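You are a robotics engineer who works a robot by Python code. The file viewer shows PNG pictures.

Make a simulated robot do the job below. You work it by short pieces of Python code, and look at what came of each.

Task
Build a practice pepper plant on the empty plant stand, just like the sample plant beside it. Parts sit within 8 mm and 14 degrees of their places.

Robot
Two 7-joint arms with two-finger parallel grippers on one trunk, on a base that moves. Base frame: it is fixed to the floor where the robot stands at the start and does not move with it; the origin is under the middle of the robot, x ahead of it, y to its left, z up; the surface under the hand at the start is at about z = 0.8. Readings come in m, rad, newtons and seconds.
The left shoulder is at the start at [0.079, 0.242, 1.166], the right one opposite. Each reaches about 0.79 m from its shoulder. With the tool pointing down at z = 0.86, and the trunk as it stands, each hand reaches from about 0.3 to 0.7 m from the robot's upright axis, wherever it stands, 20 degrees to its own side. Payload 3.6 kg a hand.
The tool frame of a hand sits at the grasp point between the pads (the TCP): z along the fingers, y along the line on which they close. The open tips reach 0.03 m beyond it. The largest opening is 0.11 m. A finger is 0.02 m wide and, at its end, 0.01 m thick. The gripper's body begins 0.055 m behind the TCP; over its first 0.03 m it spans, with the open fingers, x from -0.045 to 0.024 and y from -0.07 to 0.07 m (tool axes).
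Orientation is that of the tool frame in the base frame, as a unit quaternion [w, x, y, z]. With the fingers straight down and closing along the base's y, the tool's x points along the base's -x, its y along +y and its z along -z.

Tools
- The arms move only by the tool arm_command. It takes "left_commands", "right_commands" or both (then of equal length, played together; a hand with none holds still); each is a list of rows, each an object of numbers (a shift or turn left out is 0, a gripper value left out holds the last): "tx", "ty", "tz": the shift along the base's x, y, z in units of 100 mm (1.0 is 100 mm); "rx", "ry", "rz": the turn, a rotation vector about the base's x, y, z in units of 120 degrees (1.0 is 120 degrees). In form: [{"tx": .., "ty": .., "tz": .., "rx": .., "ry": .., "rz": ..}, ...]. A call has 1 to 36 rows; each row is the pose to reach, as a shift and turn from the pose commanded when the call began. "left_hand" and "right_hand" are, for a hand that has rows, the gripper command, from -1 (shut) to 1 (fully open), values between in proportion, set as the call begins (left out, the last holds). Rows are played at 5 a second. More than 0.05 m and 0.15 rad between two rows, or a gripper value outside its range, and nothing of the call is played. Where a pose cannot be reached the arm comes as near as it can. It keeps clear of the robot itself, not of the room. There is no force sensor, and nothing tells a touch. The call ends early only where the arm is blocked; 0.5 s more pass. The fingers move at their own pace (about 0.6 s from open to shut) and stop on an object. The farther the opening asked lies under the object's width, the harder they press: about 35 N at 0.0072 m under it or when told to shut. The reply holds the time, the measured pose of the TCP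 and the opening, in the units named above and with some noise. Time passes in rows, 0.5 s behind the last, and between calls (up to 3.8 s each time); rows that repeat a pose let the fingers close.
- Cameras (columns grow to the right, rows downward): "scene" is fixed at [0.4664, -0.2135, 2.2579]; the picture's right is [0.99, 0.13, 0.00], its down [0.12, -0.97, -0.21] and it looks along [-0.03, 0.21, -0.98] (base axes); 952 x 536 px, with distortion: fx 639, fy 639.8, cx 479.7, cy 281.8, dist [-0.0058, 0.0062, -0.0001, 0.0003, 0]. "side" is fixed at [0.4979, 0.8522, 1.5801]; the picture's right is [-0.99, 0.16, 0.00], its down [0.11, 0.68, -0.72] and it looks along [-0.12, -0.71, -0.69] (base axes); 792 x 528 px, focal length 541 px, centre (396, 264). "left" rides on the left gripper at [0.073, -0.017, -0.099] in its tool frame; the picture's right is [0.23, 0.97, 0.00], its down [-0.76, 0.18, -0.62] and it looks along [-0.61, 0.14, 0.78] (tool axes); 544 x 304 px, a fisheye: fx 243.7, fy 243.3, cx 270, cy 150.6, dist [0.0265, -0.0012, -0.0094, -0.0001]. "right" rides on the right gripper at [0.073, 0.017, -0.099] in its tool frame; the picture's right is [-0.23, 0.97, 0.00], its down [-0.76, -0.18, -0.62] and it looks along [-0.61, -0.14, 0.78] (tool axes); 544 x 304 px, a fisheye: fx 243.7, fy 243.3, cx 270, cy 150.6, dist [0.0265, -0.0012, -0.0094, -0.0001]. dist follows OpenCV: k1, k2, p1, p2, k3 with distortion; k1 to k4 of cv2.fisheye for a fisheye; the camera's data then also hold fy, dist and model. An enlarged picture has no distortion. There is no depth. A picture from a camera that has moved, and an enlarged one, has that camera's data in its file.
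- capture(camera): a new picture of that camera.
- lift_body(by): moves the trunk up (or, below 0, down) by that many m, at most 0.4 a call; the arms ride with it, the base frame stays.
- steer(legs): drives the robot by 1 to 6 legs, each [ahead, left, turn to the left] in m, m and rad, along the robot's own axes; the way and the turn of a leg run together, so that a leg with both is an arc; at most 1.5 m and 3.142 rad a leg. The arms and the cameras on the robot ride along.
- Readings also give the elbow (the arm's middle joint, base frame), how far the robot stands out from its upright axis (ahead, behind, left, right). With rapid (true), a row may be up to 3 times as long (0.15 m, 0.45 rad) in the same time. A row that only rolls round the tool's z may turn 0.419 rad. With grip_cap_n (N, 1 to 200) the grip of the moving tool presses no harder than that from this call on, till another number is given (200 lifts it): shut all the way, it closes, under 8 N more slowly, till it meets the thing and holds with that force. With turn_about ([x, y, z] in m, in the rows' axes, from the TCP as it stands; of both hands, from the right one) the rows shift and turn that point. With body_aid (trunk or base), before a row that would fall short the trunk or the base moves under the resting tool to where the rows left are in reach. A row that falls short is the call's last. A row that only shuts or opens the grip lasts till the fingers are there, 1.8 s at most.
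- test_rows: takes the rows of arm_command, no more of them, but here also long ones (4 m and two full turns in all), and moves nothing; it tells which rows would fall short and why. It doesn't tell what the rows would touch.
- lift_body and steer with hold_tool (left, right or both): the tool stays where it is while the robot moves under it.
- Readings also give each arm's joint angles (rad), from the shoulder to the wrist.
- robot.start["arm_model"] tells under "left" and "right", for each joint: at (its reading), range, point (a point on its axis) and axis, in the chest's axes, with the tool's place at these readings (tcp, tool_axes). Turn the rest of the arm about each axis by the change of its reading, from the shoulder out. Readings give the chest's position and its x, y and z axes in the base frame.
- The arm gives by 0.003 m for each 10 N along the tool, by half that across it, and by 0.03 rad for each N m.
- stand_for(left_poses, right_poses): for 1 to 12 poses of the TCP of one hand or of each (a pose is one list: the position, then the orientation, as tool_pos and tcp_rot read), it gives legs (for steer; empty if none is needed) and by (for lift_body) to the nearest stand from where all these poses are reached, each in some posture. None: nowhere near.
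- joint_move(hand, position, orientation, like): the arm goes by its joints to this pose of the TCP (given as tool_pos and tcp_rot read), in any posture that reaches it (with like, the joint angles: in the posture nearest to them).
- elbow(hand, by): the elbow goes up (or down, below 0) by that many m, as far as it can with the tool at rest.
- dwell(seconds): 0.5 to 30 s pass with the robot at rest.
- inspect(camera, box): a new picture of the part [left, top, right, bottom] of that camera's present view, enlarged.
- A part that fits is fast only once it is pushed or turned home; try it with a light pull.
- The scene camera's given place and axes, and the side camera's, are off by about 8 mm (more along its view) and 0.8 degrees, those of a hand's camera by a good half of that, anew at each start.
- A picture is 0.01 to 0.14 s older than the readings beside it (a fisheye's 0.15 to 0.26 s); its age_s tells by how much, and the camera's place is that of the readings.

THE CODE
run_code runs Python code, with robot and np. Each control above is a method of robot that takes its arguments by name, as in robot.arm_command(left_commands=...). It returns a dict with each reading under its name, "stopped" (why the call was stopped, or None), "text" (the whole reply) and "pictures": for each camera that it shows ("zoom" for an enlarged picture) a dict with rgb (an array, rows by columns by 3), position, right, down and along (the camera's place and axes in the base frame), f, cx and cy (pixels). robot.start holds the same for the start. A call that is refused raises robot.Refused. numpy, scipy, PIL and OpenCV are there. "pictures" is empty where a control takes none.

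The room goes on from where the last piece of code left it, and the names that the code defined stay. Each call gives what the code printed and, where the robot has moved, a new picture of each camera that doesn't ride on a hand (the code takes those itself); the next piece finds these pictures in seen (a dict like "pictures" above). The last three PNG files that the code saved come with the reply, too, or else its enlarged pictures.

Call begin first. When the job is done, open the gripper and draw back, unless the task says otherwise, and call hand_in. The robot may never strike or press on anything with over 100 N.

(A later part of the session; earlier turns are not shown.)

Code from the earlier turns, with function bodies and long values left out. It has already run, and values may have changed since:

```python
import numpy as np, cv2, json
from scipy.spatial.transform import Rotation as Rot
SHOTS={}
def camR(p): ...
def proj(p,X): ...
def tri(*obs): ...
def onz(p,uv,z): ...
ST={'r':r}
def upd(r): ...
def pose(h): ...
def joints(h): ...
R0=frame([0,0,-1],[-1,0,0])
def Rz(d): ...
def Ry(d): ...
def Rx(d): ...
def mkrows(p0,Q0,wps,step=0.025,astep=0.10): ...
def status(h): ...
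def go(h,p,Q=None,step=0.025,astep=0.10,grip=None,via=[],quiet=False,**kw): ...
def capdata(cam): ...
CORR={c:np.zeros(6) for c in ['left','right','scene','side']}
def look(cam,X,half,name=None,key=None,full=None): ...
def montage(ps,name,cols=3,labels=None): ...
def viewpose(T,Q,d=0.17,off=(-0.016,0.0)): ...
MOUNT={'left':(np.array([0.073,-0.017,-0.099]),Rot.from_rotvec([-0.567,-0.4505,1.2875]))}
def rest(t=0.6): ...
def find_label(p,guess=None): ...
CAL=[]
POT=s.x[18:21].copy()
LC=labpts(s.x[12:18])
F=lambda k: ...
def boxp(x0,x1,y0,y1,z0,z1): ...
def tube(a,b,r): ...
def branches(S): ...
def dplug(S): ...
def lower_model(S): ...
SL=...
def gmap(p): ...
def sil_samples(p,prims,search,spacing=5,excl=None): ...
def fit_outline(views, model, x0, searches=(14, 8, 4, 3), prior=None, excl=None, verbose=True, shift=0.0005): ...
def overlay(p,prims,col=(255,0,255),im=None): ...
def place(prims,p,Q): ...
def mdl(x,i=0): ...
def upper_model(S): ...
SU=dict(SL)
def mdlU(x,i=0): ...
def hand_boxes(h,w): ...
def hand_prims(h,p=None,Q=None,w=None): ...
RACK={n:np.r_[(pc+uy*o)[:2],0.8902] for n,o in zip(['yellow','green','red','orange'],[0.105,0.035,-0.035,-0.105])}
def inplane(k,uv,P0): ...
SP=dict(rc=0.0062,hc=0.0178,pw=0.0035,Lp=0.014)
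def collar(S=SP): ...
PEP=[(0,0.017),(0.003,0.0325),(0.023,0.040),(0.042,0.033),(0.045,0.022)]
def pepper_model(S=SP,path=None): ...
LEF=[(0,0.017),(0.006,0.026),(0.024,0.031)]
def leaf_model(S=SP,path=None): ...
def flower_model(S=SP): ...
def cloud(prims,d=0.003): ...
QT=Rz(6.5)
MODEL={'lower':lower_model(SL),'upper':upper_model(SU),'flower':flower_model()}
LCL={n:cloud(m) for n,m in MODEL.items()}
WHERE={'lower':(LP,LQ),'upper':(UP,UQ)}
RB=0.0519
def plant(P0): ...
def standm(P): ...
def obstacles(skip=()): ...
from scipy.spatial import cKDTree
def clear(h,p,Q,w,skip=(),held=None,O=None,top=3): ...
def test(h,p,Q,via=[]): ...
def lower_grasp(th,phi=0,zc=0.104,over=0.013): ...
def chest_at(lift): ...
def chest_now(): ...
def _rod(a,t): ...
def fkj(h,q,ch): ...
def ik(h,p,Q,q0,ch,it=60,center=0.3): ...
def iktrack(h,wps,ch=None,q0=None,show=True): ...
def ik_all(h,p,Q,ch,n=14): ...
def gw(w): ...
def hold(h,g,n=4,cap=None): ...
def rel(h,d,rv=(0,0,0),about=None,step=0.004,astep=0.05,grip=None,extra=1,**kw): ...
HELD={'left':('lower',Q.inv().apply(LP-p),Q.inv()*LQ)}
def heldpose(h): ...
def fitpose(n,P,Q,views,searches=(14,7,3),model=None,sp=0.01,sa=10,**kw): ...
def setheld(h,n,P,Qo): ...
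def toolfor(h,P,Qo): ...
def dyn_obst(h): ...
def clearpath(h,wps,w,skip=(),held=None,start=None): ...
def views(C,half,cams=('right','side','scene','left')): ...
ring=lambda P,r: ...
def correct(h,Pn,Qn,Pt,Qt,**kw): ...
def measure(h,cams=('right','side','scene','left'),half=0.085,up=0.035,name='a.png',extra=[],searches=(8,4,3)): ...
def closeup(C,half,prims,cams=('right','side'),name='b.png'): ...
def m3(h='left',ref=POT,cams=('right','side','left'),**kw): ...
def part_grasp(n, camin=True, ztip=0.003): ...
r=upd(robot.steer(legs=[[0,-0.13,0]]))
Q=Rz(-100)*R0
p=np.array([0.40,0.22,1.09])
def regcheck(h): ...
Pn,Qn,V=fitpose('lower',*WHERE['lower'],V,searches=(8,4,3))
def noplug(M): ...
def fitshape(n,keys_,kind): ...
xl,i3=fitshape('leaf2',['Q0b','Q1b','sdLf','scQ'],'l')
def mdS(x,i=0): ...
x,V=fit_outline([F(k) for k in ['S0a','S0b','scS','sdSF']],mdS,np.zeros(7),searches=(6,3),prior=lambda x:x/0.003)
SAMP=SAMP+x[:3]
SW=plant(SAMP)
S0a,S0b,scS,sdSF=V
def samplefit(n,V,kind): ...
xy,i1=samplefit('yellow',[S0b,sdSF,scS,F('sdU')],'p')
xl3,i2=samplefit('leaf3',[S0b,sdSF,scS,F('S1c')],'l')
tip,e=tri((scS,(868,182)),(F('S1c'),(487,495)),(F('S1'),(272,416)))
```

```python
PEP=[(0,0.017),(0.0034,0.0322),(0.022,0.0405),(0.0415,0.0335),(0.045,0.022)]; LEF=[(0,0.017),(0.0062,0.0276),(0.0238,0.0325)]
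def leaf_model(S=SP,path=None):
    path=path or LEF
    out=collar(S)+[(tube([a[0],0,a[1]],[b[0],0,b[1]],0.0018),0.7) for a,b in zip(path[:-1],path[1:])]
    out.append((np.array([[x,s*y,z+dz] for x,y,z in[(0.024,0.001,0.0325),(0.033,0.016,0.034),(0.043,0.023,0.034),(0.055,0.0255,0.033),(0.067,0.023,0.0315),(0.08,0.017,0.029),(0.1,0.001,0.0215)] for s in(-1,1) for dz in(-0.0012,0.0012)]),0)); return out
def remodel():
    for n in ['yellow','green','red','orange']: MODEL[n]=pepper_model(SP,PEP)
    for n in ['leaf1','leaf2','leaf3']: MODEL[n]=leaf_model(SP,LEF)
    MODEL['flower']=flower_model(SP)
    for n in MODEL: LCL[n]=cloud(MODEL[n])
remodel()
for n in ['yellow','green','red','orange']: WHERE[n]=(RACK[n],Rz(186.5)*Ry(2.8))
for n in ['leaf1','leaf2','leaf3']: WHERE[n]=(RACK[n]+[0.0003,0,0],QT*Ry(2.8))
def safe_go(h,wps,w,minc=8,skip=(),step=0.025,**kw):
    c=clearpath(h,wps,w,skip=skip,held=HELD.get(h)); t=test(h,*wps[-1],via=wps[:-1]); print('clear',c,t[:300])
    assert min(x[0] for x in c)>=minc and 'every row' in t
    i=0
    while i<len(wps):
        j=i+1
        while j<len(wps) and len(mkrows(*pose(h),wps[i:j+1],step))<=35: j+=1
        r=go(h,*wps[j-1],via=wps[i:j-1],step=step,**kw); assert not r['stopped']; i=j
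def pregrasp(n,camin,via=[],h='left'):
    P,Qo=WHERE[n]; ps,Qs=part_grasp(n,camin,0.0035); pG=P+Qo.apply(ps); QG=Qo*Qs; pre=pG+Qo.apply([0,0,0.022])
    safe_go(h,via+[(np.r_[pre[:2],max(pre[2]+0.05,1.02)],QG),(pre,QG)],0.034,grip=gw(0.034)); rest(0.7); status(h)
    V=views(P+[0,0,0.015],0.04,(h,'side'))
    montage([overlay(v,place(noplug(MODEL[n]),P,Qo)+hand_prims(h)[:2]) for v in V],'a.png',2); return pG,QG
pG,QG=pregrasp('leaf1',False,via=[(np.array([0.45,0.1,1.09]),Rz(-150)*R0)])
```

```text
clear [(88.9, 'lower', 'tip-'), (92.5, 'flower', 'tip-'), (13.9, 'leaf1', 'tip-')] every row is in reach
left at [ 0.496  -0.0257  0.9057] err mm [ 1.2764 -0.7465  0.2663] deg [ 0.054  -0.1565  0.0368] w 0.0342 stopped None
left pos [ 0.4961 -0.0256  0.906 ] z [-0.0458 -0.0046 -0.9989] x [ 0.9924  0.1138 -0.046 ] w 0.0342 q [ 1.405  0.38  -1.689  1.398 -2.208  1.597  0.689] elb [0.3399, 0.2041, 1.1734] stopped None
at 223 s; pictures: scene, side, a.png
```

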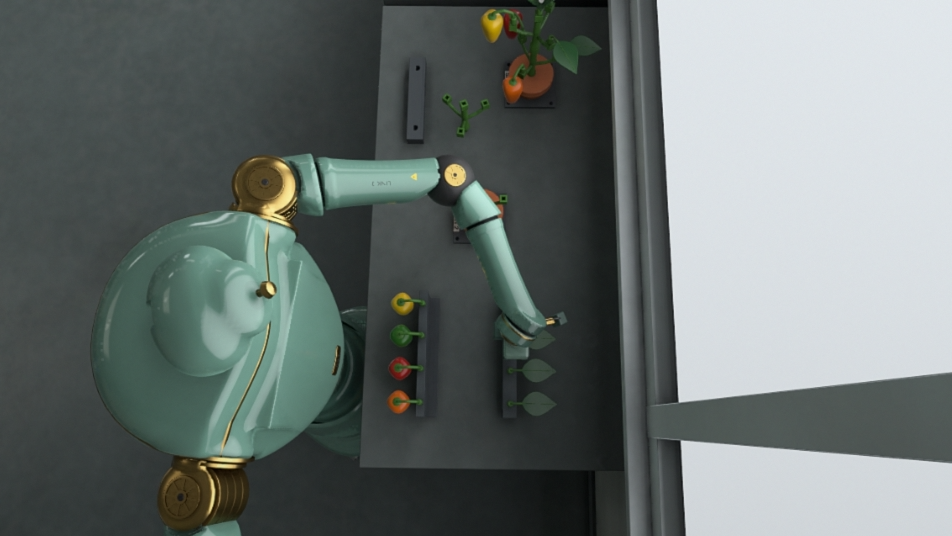

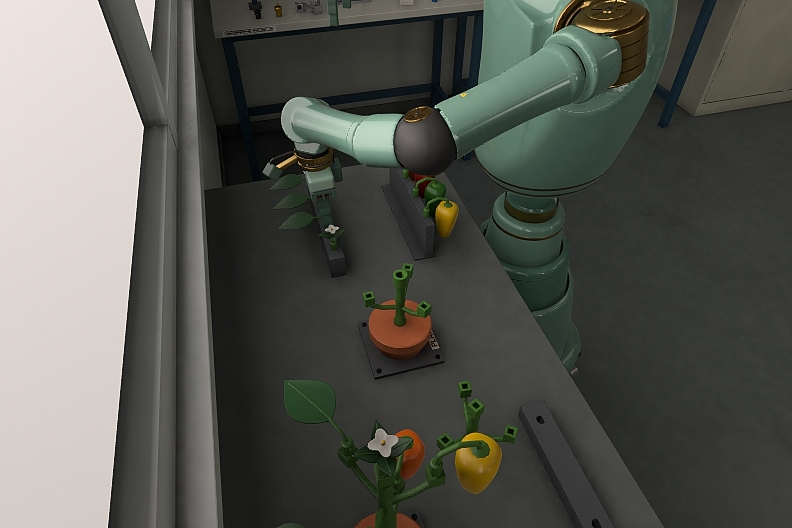

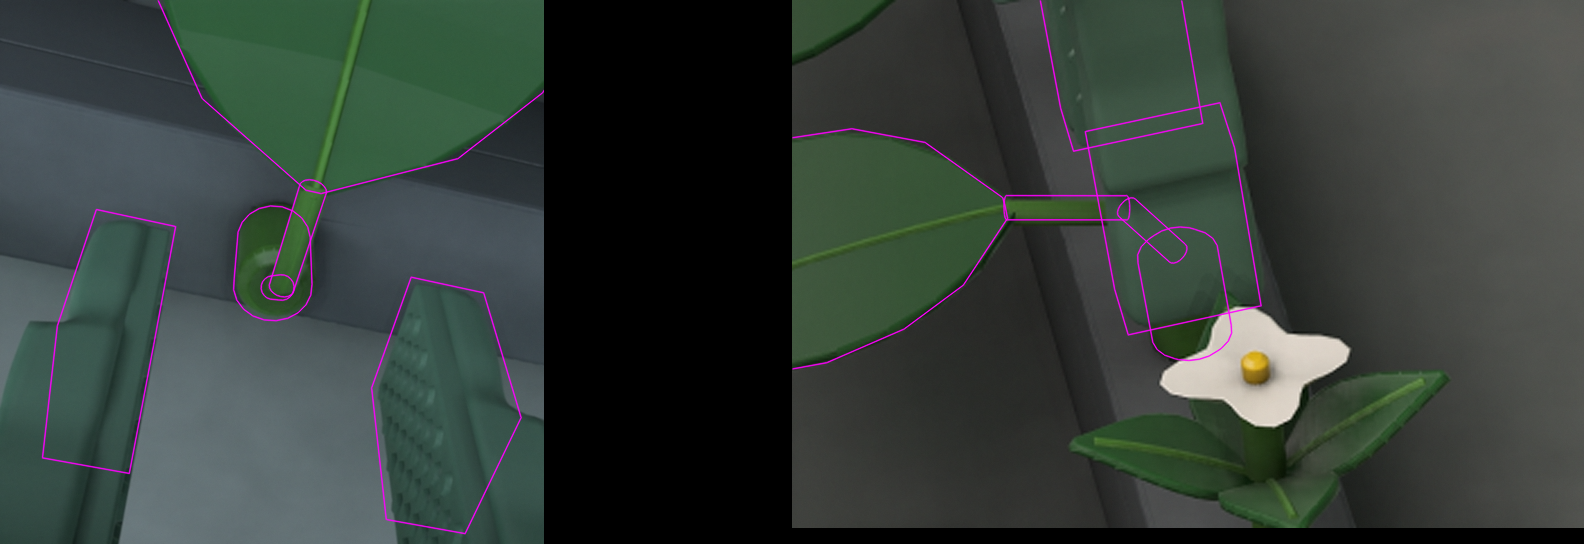

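```python
for h in ('left','right'):
    S_={tuple(np.round(s_['position'],4)):s_ for s_ in list(SHOTS.values())+[c['lab'] for c in CAL] if s_.get('cam')==h}
    t_=np.array([s_['tool'][h][1].inv().apply(s_['position']-s_['tool'][h][0]) for s_ in S_.values()]); R_=Rot.concatenate([s_['tool'][h][1].inv()*Rot.from_matrix(camR(s_)) for s_ in S_.values()])
    MOUNT[h]=(t_.mean(0),R_.mean()); print(h,len(t_),t_.mean(0)*1000,t_.std(0)*1000,R_.mean().as_rotvec())
def tool_from_view(v):
    h=v['cam']; c=CORR[h]; Rm=Rot.from_matrix(camR(v))*Rot.from_rotvec(c[3:]).inv(); pos=v['position']-Rm.apply(c[:3]); Q=Rm*MOUNT[h][1].inv(); return pos-Q.apply(MOUNT[h][0]),Q
def best_pose(h):
    pc_,Qc=tool_from_view(F(dict(capdata(h),cam=h))); pr_,Qr=pose(h); return 0.67*pc_+0.33*pr_,Qc
def goto_fine(h,p,Q,**kw):
    p0,Q0=best_pose(h); return rel(h,np.array(p)-p0,np.degrees((Q*Q0.inv()).as_rotvec()),**kw)
def grasp(n,pG,QG,h='left'):
    P,Qo=WHERE[n]; goto_fine(h,pG,QG,step=0.004); rest(0.6); p,Q=best_pose(h); print('tool err mm',np.round((p-pG)*1000,1))
    if np.linalg.norm(p-pG)>0.0013: goto_fine(h,pG,QG); rest(0.5); p,Q=best_pose(h); print('tool err mm',np.round((p-pG)*1000,1))
    a=F(look(h,P+[0,0,0.015],0.035)); hold(h,-1,6,cap=10); hold(h,-1,3,cap=200); rest(0.5); b=F(look(h,P+[0,0,0.015],0.035))
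    HELD[h]=(n,Q.inv().apply(P-p),Q.inv()*Qo)
    montage([overlay(v,place(noplug(MODEL[n]),P,Qo)+hand_prims(h,*tool_from_view(v),w=w_)[:2]) for v,w_ in((a,0.034),(b,None))],'a.png',2)
grasp('leaf1',pG,QG)
```

```text
left 37 [ 73.3411 -17.5831 -98.4099] [0.7942 0.8269 0.8262] [-0.5672 -0.45    1.2871]
right 12 [ 73.3266  17.5041 -99.8014] [0.8701 0.6629 0.9957] [-0.4793 -0.6021  1.7238]
left moved mm [ -1.7  -0.1 -22.5] of [ -2.1   0.7 -21.9] turn [-0.1 -0.   0.1] at [ 0.4944 -0.0257  0.8835] w 0.0342 None
tool err mm [-0.2 -0.3 -0. ]
left width 0.0116 pos [0.4947, -0.0261, 0.8837] None
left width 0.0108 pos [0.4947, -0.0261, 0.8837] None
at 229 s; pictures: scene, side, a.png
```

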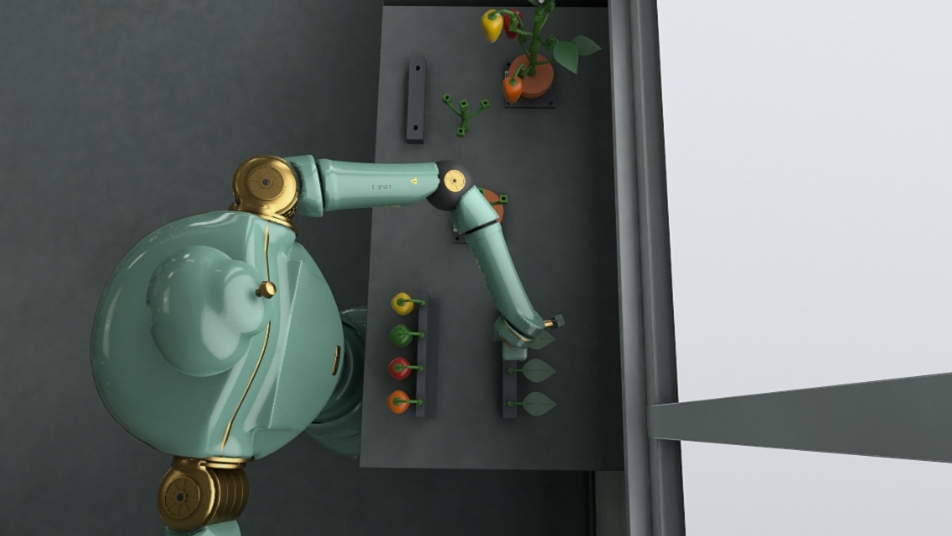

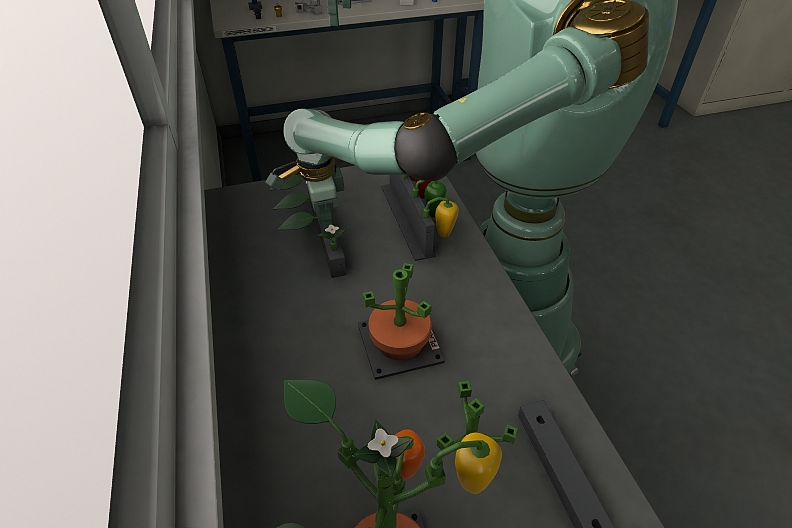

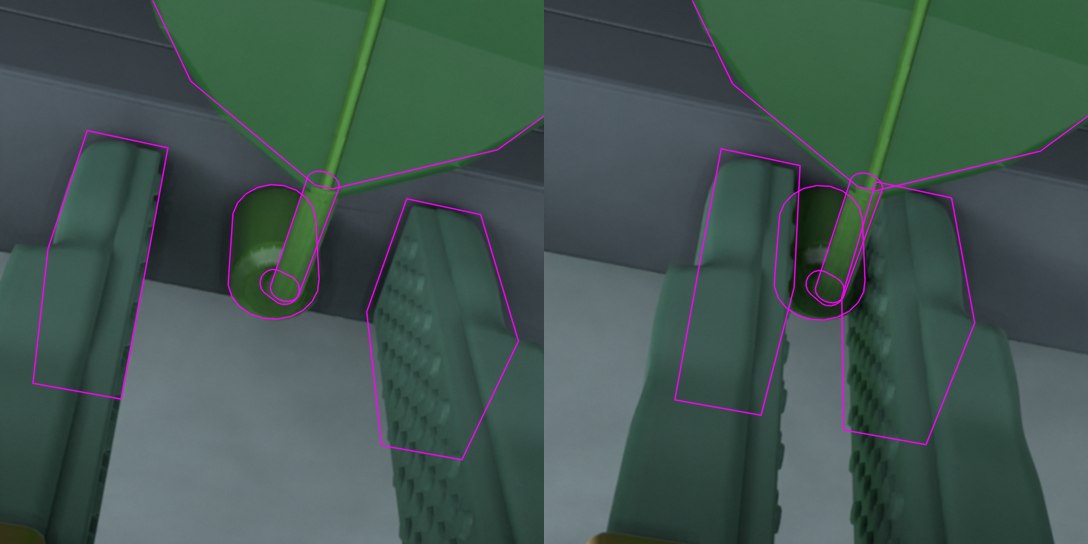

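```python
def liftout(h='left'):
    n=HELD[h][0]; P,Qo=WHERE.pop(n); rel(h,Qo.apply([0,0,0.024]),step=0.003); rel(h,[0,0,0.04],step=0.01)
def socket(n):
    base='lower' if n in('leaf1','red','orange') else 'upper'; P,Q=WHERE[base]
    a={'leaf1':0,'red':120,'orange':240,'yellow':0,'leaf2':240,'leaf3':120,'flower':180}[n]; Qs=Q*Rz(a)
    if n=='flower': return P+Q.apply([0,0,SU['t1']]),Qs
    return P+Qs.apply([RB,0,(SL if base=='lower' else SU)['c1']]),Qs
liftout(); rest(0.5)
P,Qo=heldpose('left'); V=views(P+[0,0,0.005],0.035,('left','side','scene')); montage([overlay(v,place(MODEL['leaf1'],P,Qo)) for v in V],'a.png',2)
Ps,Qsock=socket('leaf1'); p2,Q2=toolfor('left',Ps+[0,0,0.03],Qsock); p,Q=pose('left')
safe_go('left',[(np.r_[p[:2],1.04],Q),(np.r_[p2[:2],1.05],Q2),(p2,Q2)],0.012); status('left')
def armclear(h,wps):
    out=[]; O=obstacles(); X=np.concatenate(list(O.values())); tr=cKDTree(X); q=joints(h); ch=chest_now()
    for q,e,m,el in iktrack(h,wps,show=False):
        pts=fkj(h,q,ch)[2]; seg=np.r_[np.linspace(pts[1],pts[3],8),np.linspace(pts[3],pts[5],8)]; out.append((round(float((tr.query(seg)[0].min()-0.06)*1000)),round(float(m),2),np.round(el,2).tolist()))
    return out
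Qv=Rz(0)*Rx(72)*R0; pv=viewpose(Ps+[0,0,0.01],Qv,0.18,(0.02,0)); print(pv)
wv=[(np.array([0.42,-0.2,1.1]),Rx(40)*R0),(pv+[0,-0.08,0.04],Qv),(pv,Qv)]
print(clearpath('right',wv,0.11),test('right',*wv[-1],via=wv[:-1]),armclear('right',wv))
```

```text
left moved mm [-0.5  1.3 23.6] of [ 1.2  0.1 24. ] turn [0. 0. 0.] at [ 0.4943 -0.0249  0.9073] w 0.0108 None
left moved mm [ 0.8 -0.2 39.3] of [ 0.  0. 40.] turn [0. 0. 0.] at [ 0.4951 -0.0251  0.9466] w 0.0108 None
clear [(42.1, 'flower', 'HELD'), (45.8, 'lower', 'HELD'), (16.0, 'lower', 'HELD')] every row is in reach
left at [0.4404 0.2673 1.0032] err mm [-0.3389  1.4945 -2.7059] deg [-0.1391  0.064   0.2787] w 0.0108 stopped None
left pos [0.4404 0.2673 1.0032] z [-0.0016 -0.0061 -1.    ] x [ 0.993   0.1178 -0.0024] w 0.0108 q [ 1.642  1.225 -1.731  1.799 -2.121  1.669  0.192] elb [0.1834, 0.3971, 1.2454] stopped None
[0.4609 0.0948 1.0081]
[(151.3, 'orange', 'tip-'), (74.9, 'flower', 'tip-'), (41.0, 'flower', 'fin-')] every row is in reach [(302, 0.5, [0.29, -0.58, 1.22]), (153, 0.41, [0.32, -0.42, 1.1]), (107, 0.27, [0.31, -0.33, 1.08])]
at 237 s; pictures: scene, side, a.png
```

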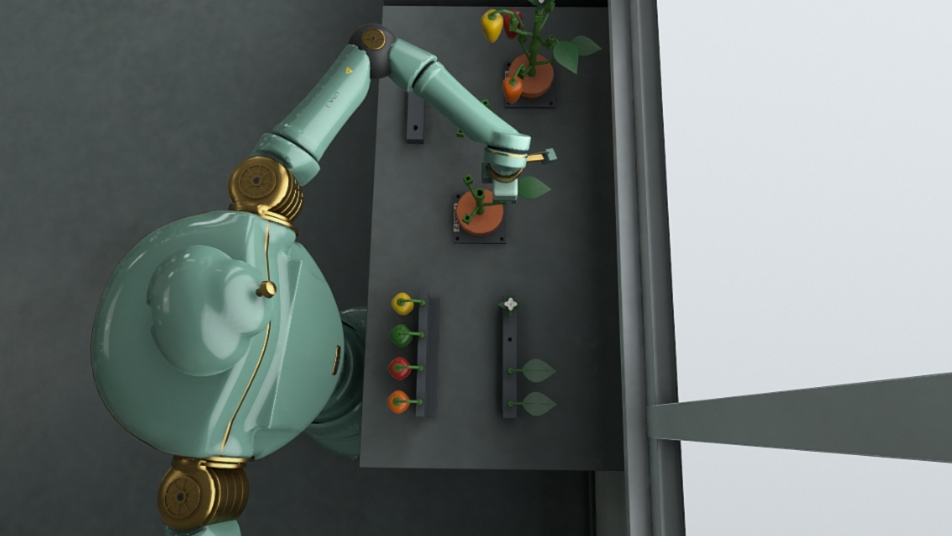

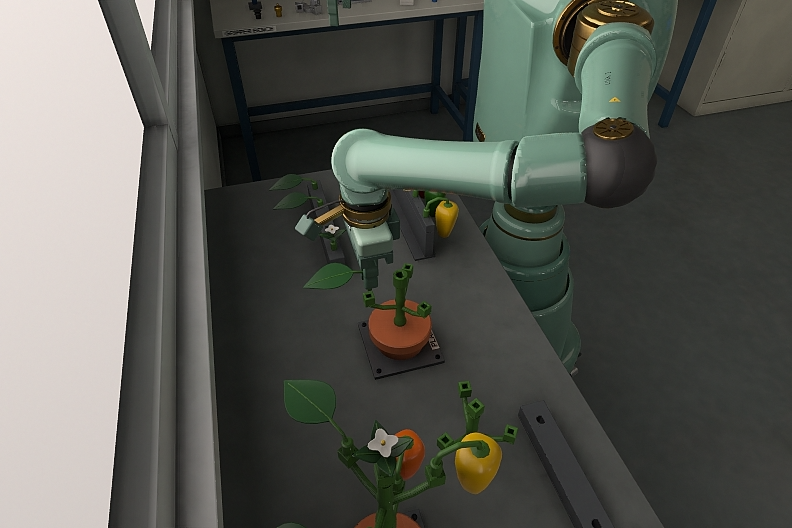

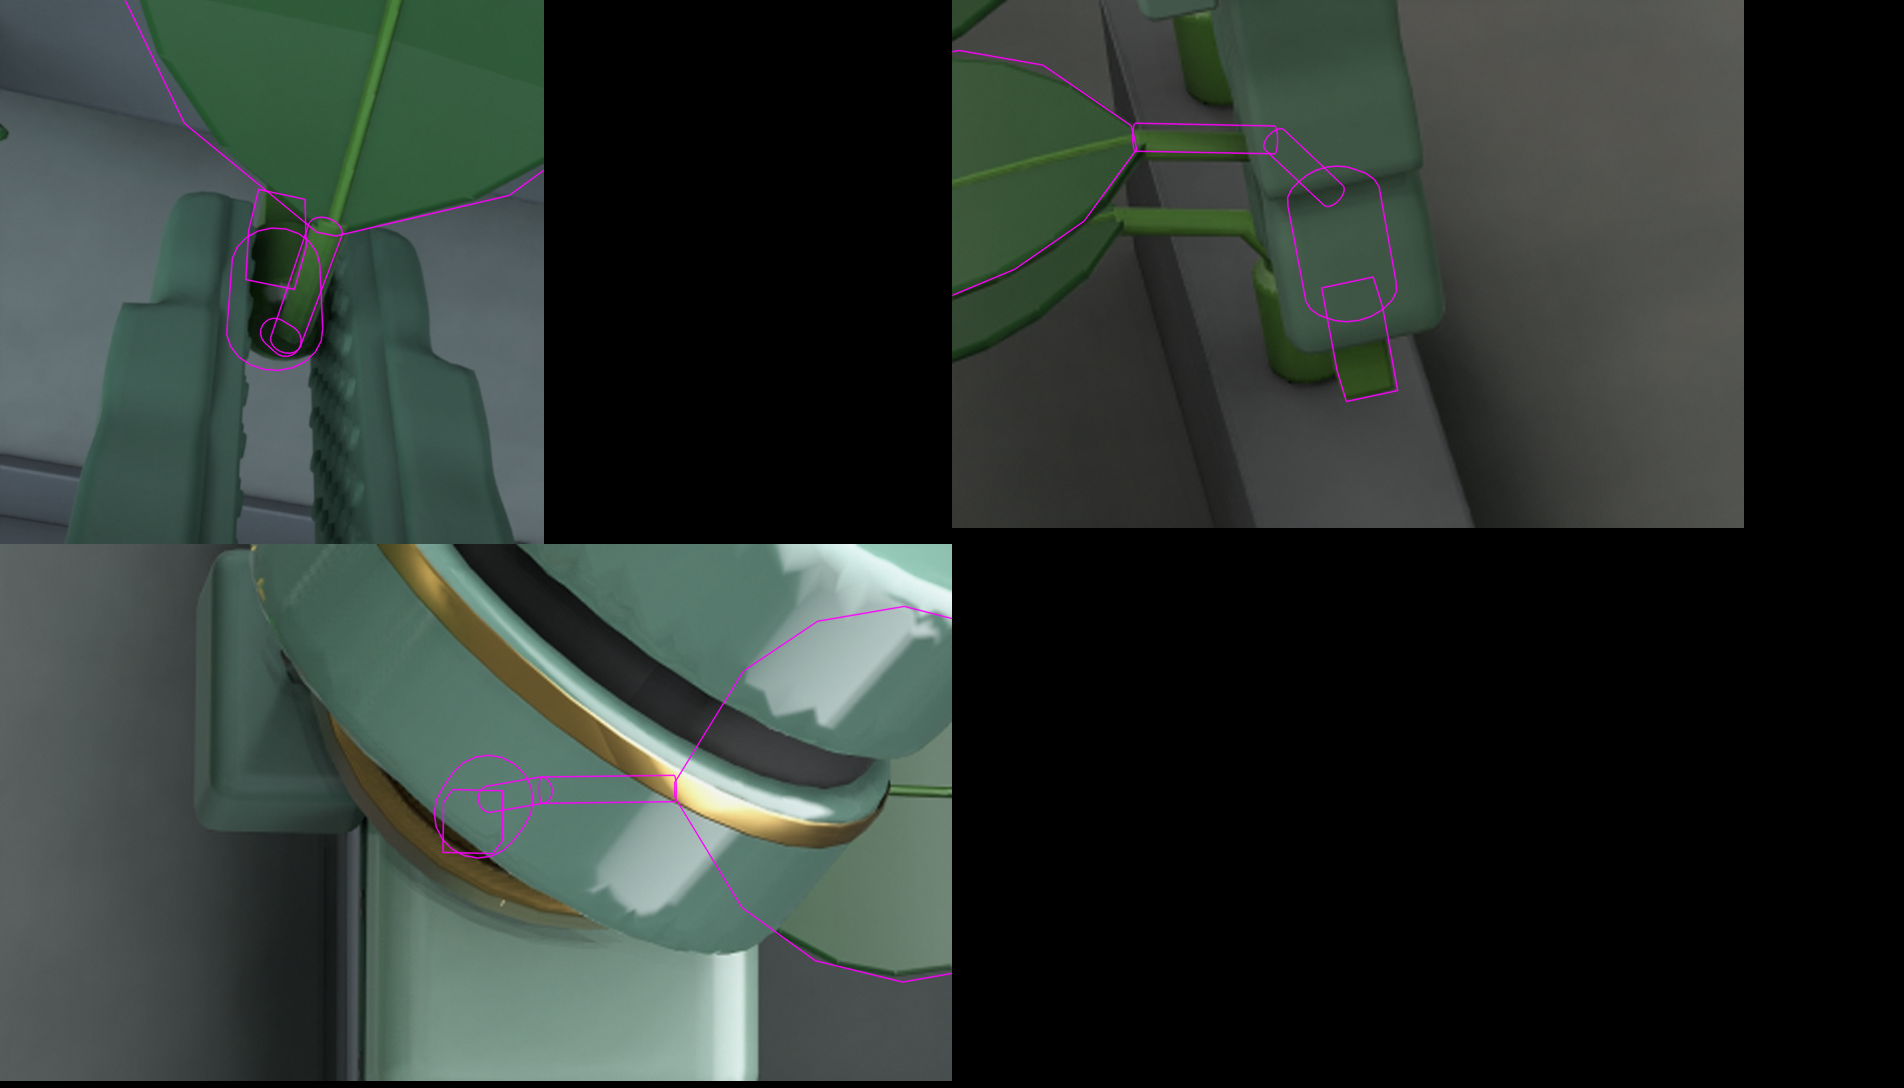

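```python
safe_go('right',wv,0.11,minc=25); rest(0.9); status('right')
def finger_mask(v,h='left'):
    m=np.zeros(v['rgb'].shape[:2],np.uint8); p,Q=best_pose(h) if v['cam']!=h else tool_from_view(v); pr=hand_prims(h,p,Q)
    use=[0,1,2,3]
    if v['cam']!=h:
        yc=Q.inv().apply(v['position']-p)[1]
        if abs(yc)>0.02: use=[0,2,4] if yc>0 else [1,3,4]
    for i in use:
        q=proj(v,pr[i][0])
        if np.abs(q).max()<2e4: cv2.fillConvexPoly(m,cv2.convexHull(q.astype(np.int32)),1)
    k=max(3,int(0.0008*v['f']/np.linalg.norm(v['position']-p))*2+1); return cv2.dilate(m,np.ones((k,k)))>0
def context(n,C,rad=0.06):
    out=[]
    for m,(P,Q) in WHERE.items():
        if m==n: continue
        for j,(v,w) in enumerate(place(MODEL[m],P,Q)):
            if np.linalg.norm(v.mean(0)-C)<rad+0.03: out.append((v,0 if (m in('lower','upper') and j==0) or (m not in('lower','upper') and j==1) else w))
    return out
def meas_part(h='left',cams=('right','left','side'),half=0.035,name='a.png',searches=(14,7,3),target=None,dz=0.0,sa=3,ex=True):
    n=HELD[h][0]; Ps,Qsock=target or socket(n); p,Q=best_pose(h); P=p+Q.apply(HELD[h][1]); Qo=Q*HELD[h][2]; C=(P+Ps)/2+[0,0,dz]
    V=views(C,half,cams); ctx=context(n,C); M=MODEL[n]
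    def pq(x): return P+x[:3],Rot.from_rotvec(x[3:6]*20)*Qo
    def md(x,i):
        d=x[6+3*i:9+3*i]; return [(v+d,w) for v,w in place(M,*pq(x))+ctx]
    x,V=fit_outline(V,md,np.zeros(6+3*len(V)),searches=searches,shift=0,excl=[finger_mask(v,h) for v in V] if ex else None,prior=lambda x:np.r_[x[:3]/0.003,x[3:6]*20/np.radians(sa),x[6:]/0.0004])
    Pn,Qn=pq(x); e=Qsock.inv().apply(Pn-Ps); tipe=Qsock.inv().apply(Pn+Qn.apply([0,0,-SP['Lp']])-Ps); ea=np.degrees((Qsock.inv()*Qn).as_rotvec())
    print('  seat off (socket axes) mm',np.round(e*1000,2),'tip',np.round(tipe*1000,2),'deg',np.round(ea,2),'| vs hand',np.round(x[:3]*1000,1),'shifts',np.round(x[6:]*1000,1))
    if name: montage([overlay(v,md(x,i)) for i,v in enumerate(V)],name,2)
    ST['V']=V; return Pn,Qn
Pn,Qn=meas_part(half=0.04)
montage(ST['V'],'b.png',2)
```

```text
clear [(151.3, 'orange', 'tip-'), (74.9, 'flower', 'tip-'), (41.0, 'flower', 'fin-')] every row is in reach
right at [0.4595 0.095  1.0095] err mm [-1.4058  0.1863  1.43  ] deg [-0.139  -0.0927 -0.0673] w 0.1099 stopped None
right pos [0.4596 0.0952 1.0096] z [ 0.0021  0.9503 -0.3113] x [-1.      0.0007 -0.0044] w 0.1099 q [ 1.038 -0.024 -1.246  1.208 -1.567  0.672 -2.691] elb [0.3108, -0.3328, 1.0759] stopped None
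fit: [(179, 0.36), (22, 0.4), (255, 0.45)] shifts mm []
  seat off (socket axes) mm [-0.62  0.92 28.45] tip [-0.77  0.28 14.46] deg [-2.66  0.6  -1.38] | vs hand [ 0.1  0.1 -0.1] shifts [-0.1  0.2 -0.8  0.  -0.8  0.2 -0.3 -0.4 -0.8]
at 244 s; pictures: scene, side, a.png, b.png
```

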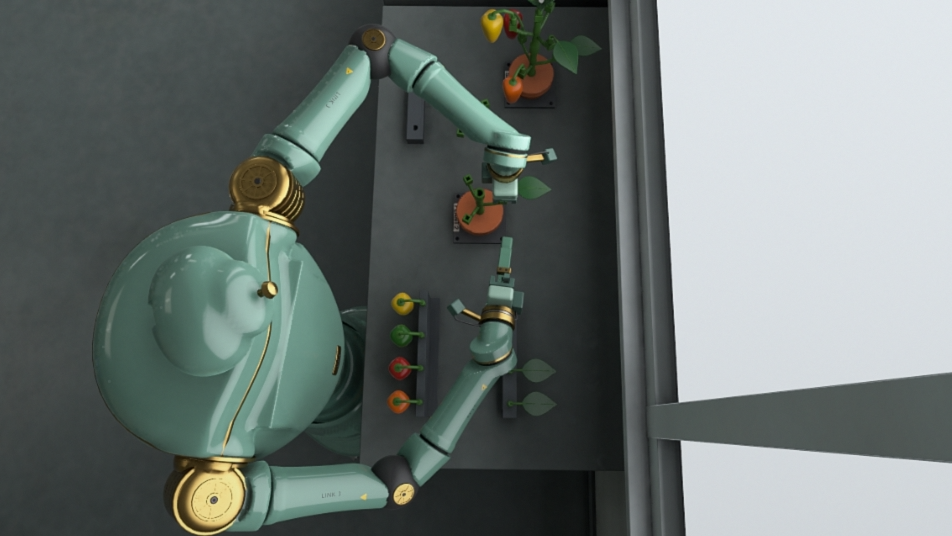

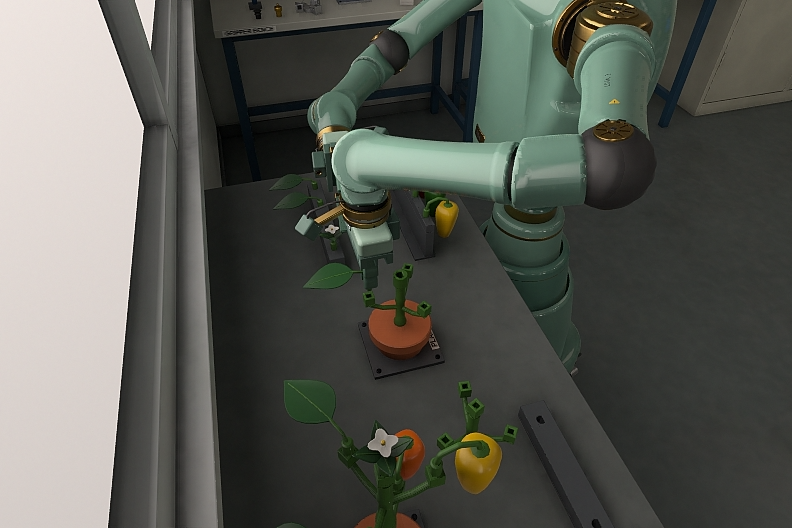

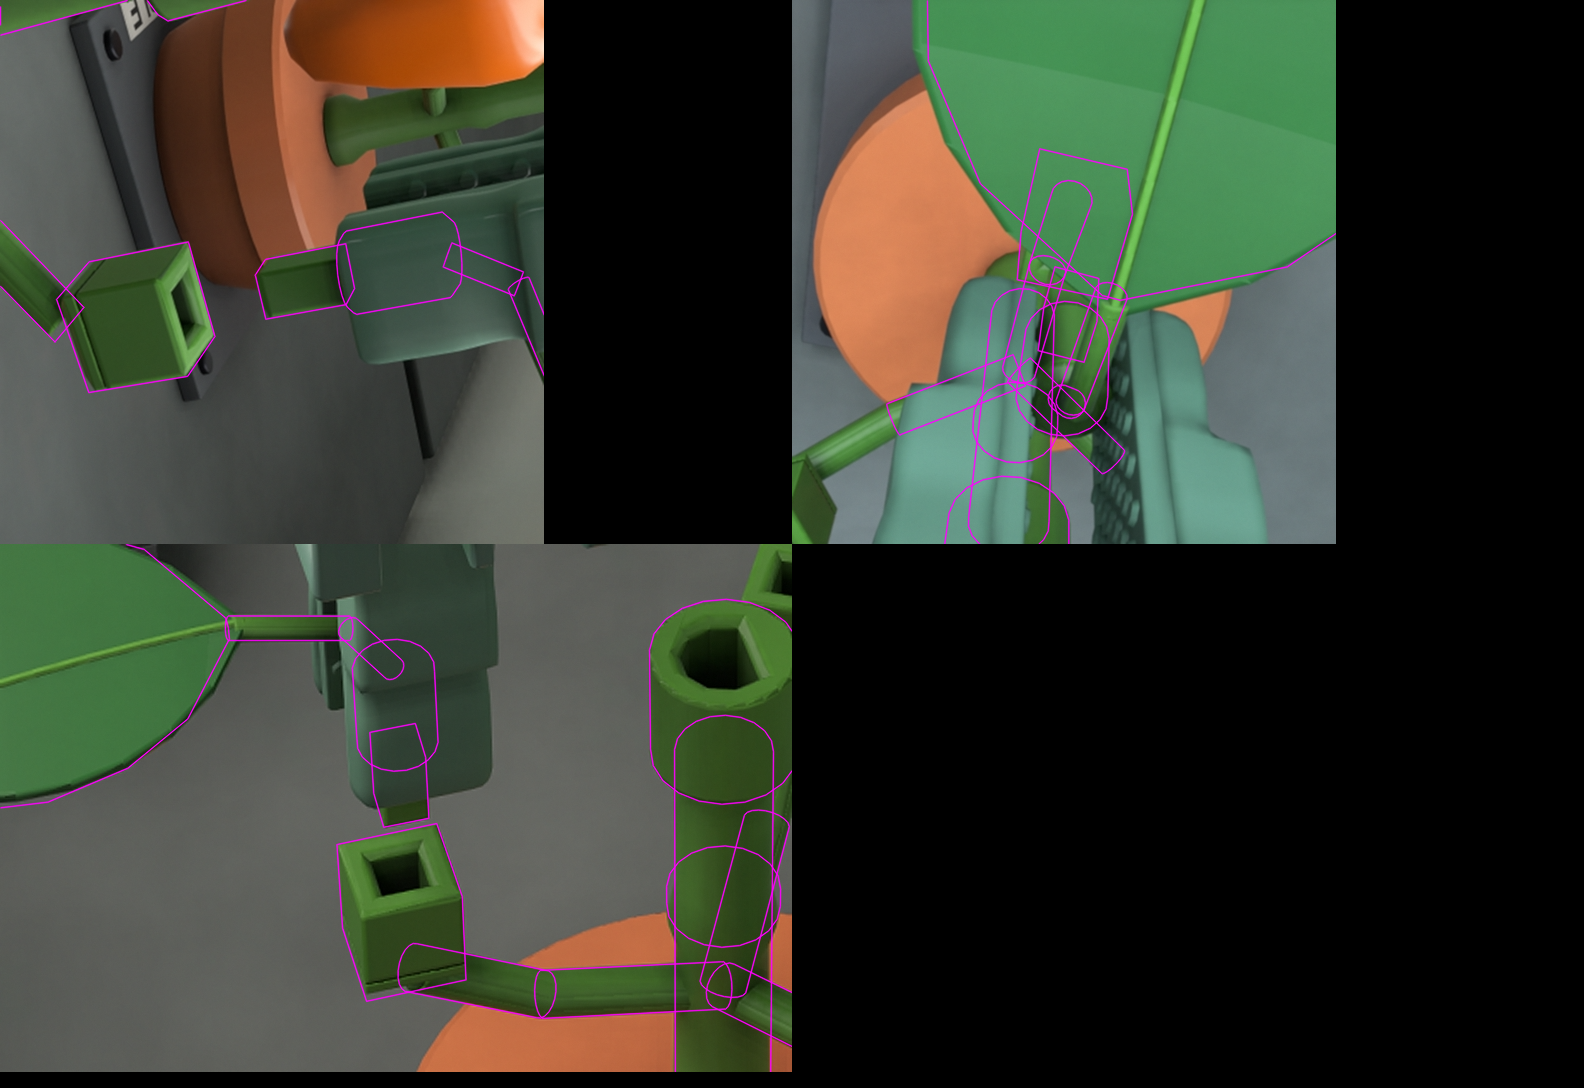

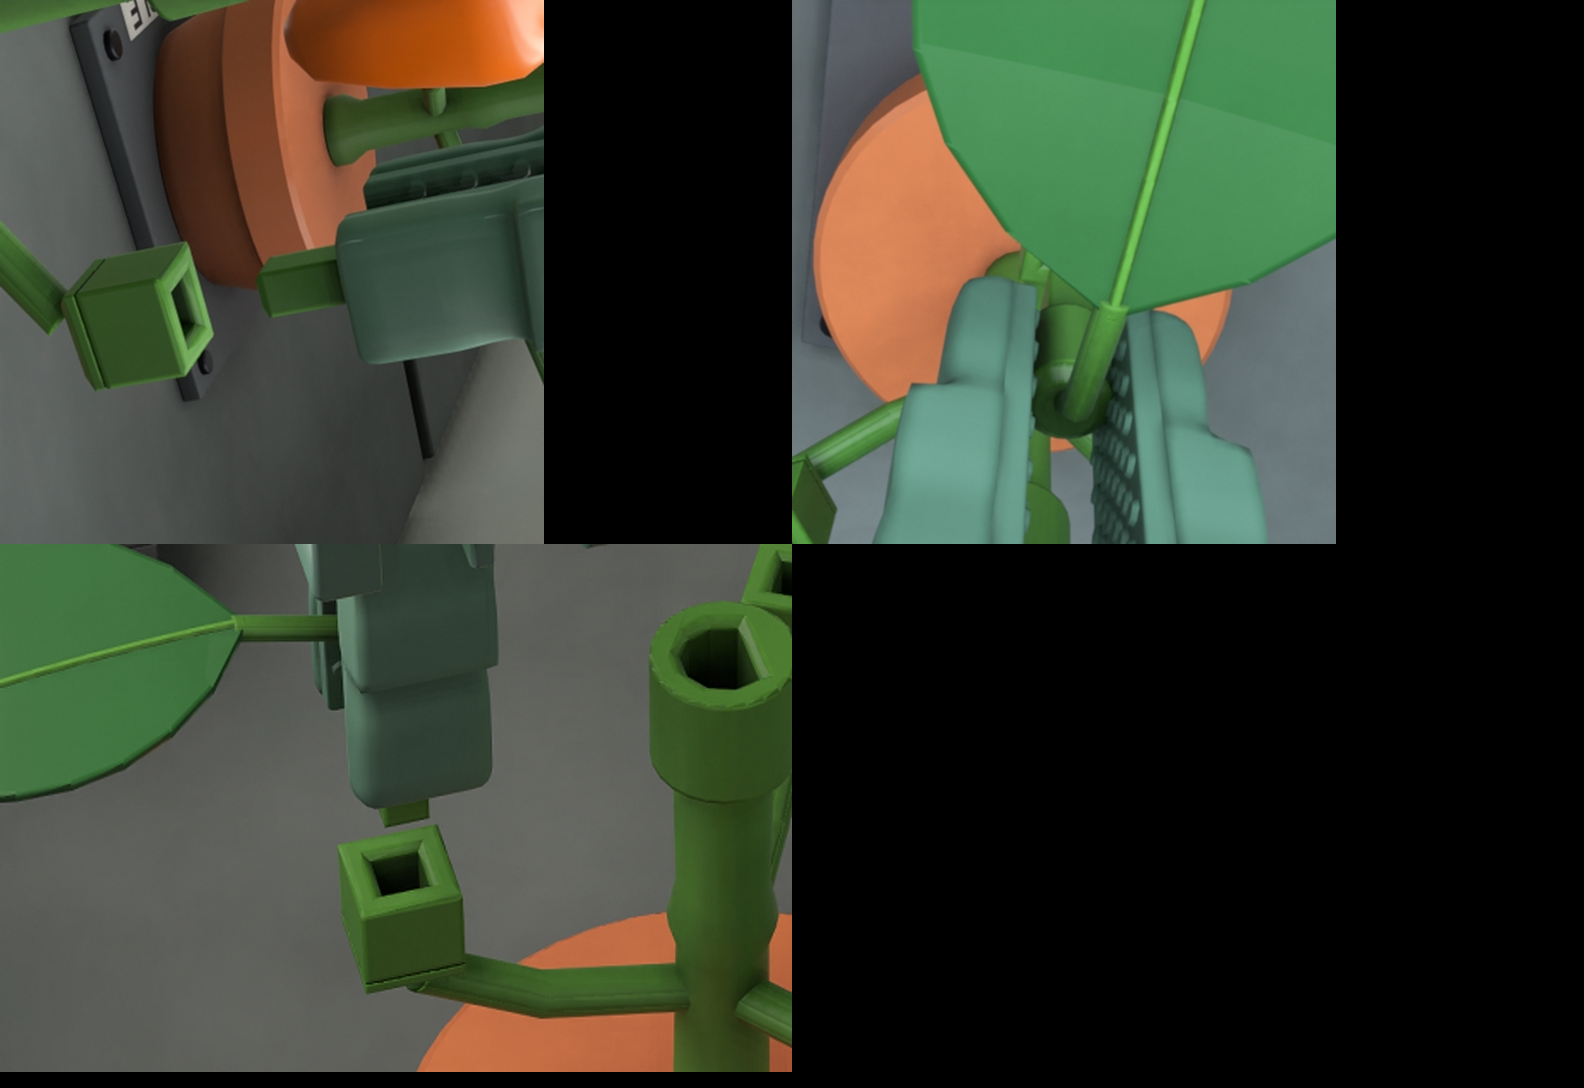

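```python
SL['c1']=0.081; SL['c0']=0.0635; MODEL['lower']=lower_model(SL)
def meas_part(h='left',cams=('right','left','side'),half=0.035,name='a.png',searches=(14,7,3),target=None,dz=0.0,sa=2,ex=True,dims=False,sp=0.002):
    n=HELD[h][0]; Ps,Qsock=target or socket(n); p,Q=best_pose(h); P=p+Q.apply(HELD[h][1]); Qo=Q*HELD[h][2]; C=(P+Ps)/2+[0,0,dz]
    V=views(C,half,cams); ctx=context(n,C); M=MODEL[n]; nv=len(V); yt=Q.apply([0,1,0])
    def pq(x): return P+x[:3],Rot.from_rotvec(x[3:6]*20)*Qo
    def md(x,i):
        d=x[6+3*i:9+3*i]; MM=collar(dict(SP,pw=SP['pw']+x[-2],Lp=SP['Lp']+x[-1]))+M[2:] if dims else M
        return [(v+d,w) for v,w in place(MM,*pq(x))+ctx]
    def prior(x):
        Pn,Qn=pq(x); return np.r_[x[:3]/sp,x[3:6]*20/np.radians(sa),x[6:6+3*nv]/0.0004,x[6+3*nv:]/0.002,(Qn.apply([0,0,1])@yt)/0.001]
    x,V=fit_outline(V,md,np.zeros(6+3*nv+(2 if dims else 0)),searches=searches,shift=0,excl=[finger_mask(v,h) for v in V] if ex else None,prior=prior)
    Pn,Qn=pq(x); e=Qsock.inv().apply(Pn-Ps); tipe=Qsock.inv().apply(Pn+Qn.apply([0,0,-(SP['Lp'] if n!='upper' else 0.0212)])-Ps); ea=np.degrees((Qsock.inv()*Qn).as_rotvec())
    print('  seat off (socket axes) mm',np.round(e*1000,2),'tip',np.round(tipe*1000,2),'deg',np.round(ea,2),'| vs hand',np.round(x[:3]*1000,1),'shifts',np.round(x[6:]*1000,1))
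    if name: montage([overlay(v,md(x,i)) for i,v in enumerate(V)],name,2)
    ST['V']=V; ST['hp']=(p,Q); ST['x']=x; return Pn,Qn
def adopt(h,Pn,Qn):
    p,Q=ST['hp']; HELD[h]=(HELD[h][0],Q.inv().apply(Pn-p),Q.inv()*Qn); print('  in hand mm',np.round(HELD[h][1]*1000,1))
Pn,Qn=meas_part(half=0.04,dims=True,name=None); SP['pw']+=ST['x'][-2]; SP['Lp']+=ST['x'][-1]; print(SP); remodel(); adopt('left',Pn,Qn)
Ps,Qsock=socket('leaf1'); correct('left',Pn,Qn,Ps+[0,0,SP['Lp']+0.003],Qsock); rest(0.7)
Pn,Qn=meas_part(half=0.03,searches=(8,4,3))
```

```text
fit: [(200, 0.62), (23, 0.41), (271, 0.47)] shifts mm []
  seat off (socket axes) mm [-0.62  1.06 27.82] tip [-0.54  1.01 13.82] deg [-0.23 -0.35  1.85] | vs hand [ 0.1  0.3 -1.5] shifts [-0.1  0.  -0.5  0.1 -0.8  0.2 -0.3 -0.5 -0.1 -0.1 -1.1]
{'rc': 0.0061, 'hc': 0.0183, 'pw': np.float64(0.003393352577231541), 'Lp': np.float64(0.012901084497719722)}
  in hand mm [ 0.3 -0.6 35. ]
left moved mm [  1.4  -1.7 -11.1] of [  0.9  -1.2 -11.9] turn [-0.   0.1 -1.8] at [0.4417 0.2655 0.9925] w 0.0108 None
fit: [(146, 0.27), (14, 0.22), (212, 0.39)] shifts mm []
  seat off (socket axes) mm [ 0.37 -0.55 16.71] tip [ 0.37 -0.59  3.8 ] deg [-0.2  -0.    0.71] | vs hand [-0.3 -0.3  0.6] shifts [-0.5 -0.8  0.1  0.3 -1.  -0.1 -0.3 -0.7 -0.1]
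at 246 s; pictures: scene, side, a.png
```

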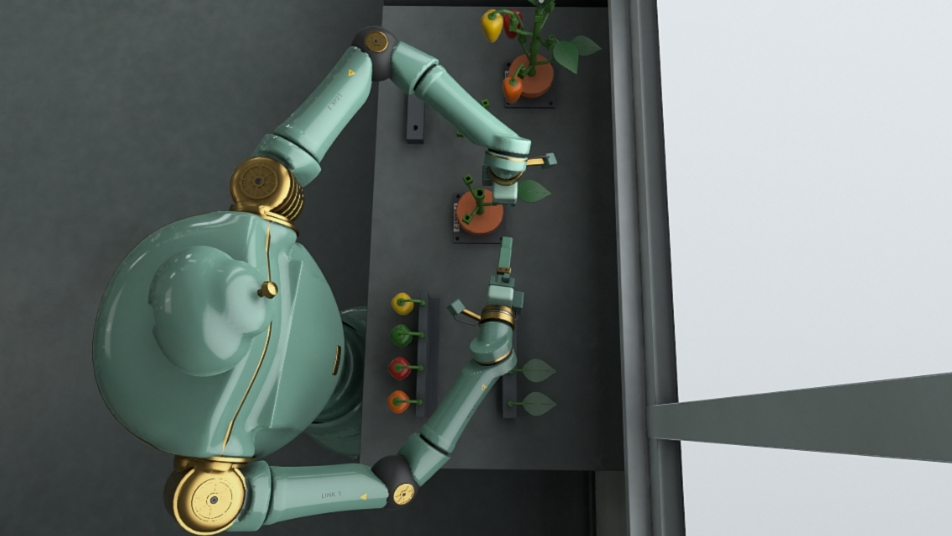

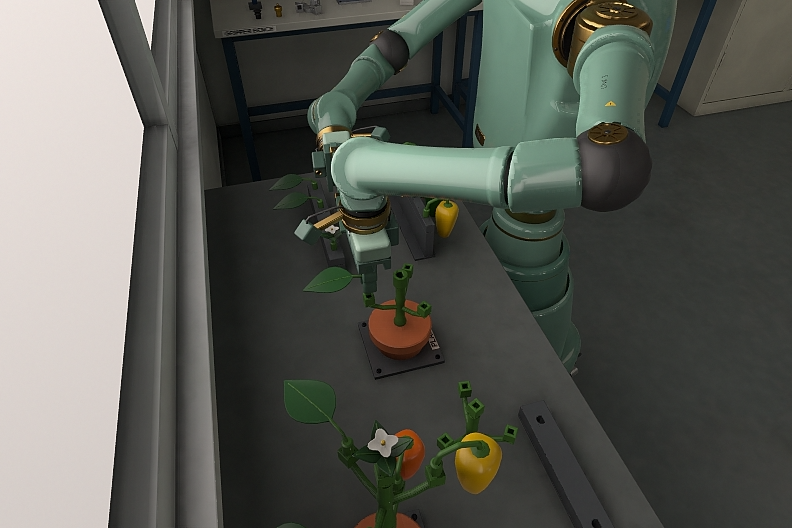

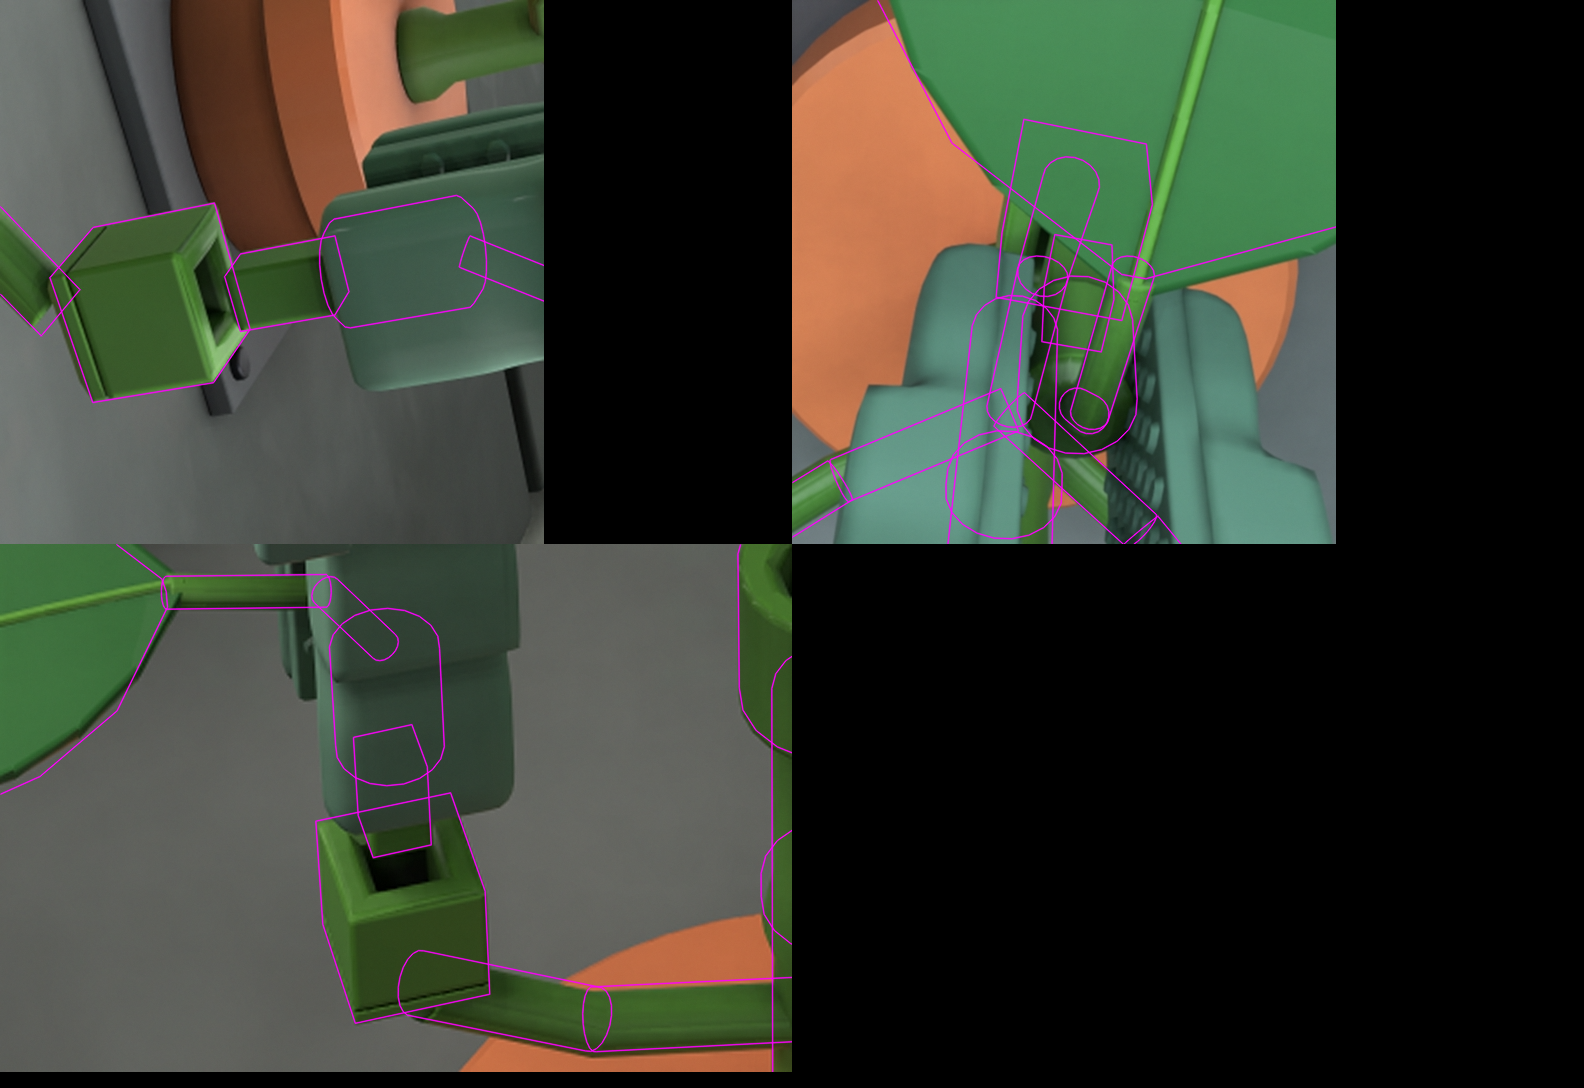

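```python
e=Ps-Pn; rel('left',[e[0],e[1],0]); rel('left',[0,0,-0.0105],step=0.0015); rest(0.6)
Pn,Qn=meas_part(half=0.03,searches=(6,3))
```

```text
left moved mm [0. 0. 0.] of [-0.5  0.5  0. ] turn [0. 0. 0.] at [0.4417 0.2657 0.9927] w 0.0108 None
left moved mm [-0.5  1.2 -9.2] of [  0.    0.  -10.5] turn [-0.   0.1 -0. ] at [0.4412 0.2669 0.9835] w 0.0108 None
fit: [(142, 0.58), (16, 0.5), (169, 0.58)] shifts mm []
  seat off (socket axes) mm [-0.04  0.32  6.47] tip [ 0.03  0.29 -6.43] deg [-0.15 -0.3   0.05] | vs hand [-0.  -0.2  0.2] shifts [-0.4 -0.9 -0.1  0.1 -0.4 -0.1 -0.3 -0.6 -0.1]
at 248 s; pictures: scene, side, a.png
```

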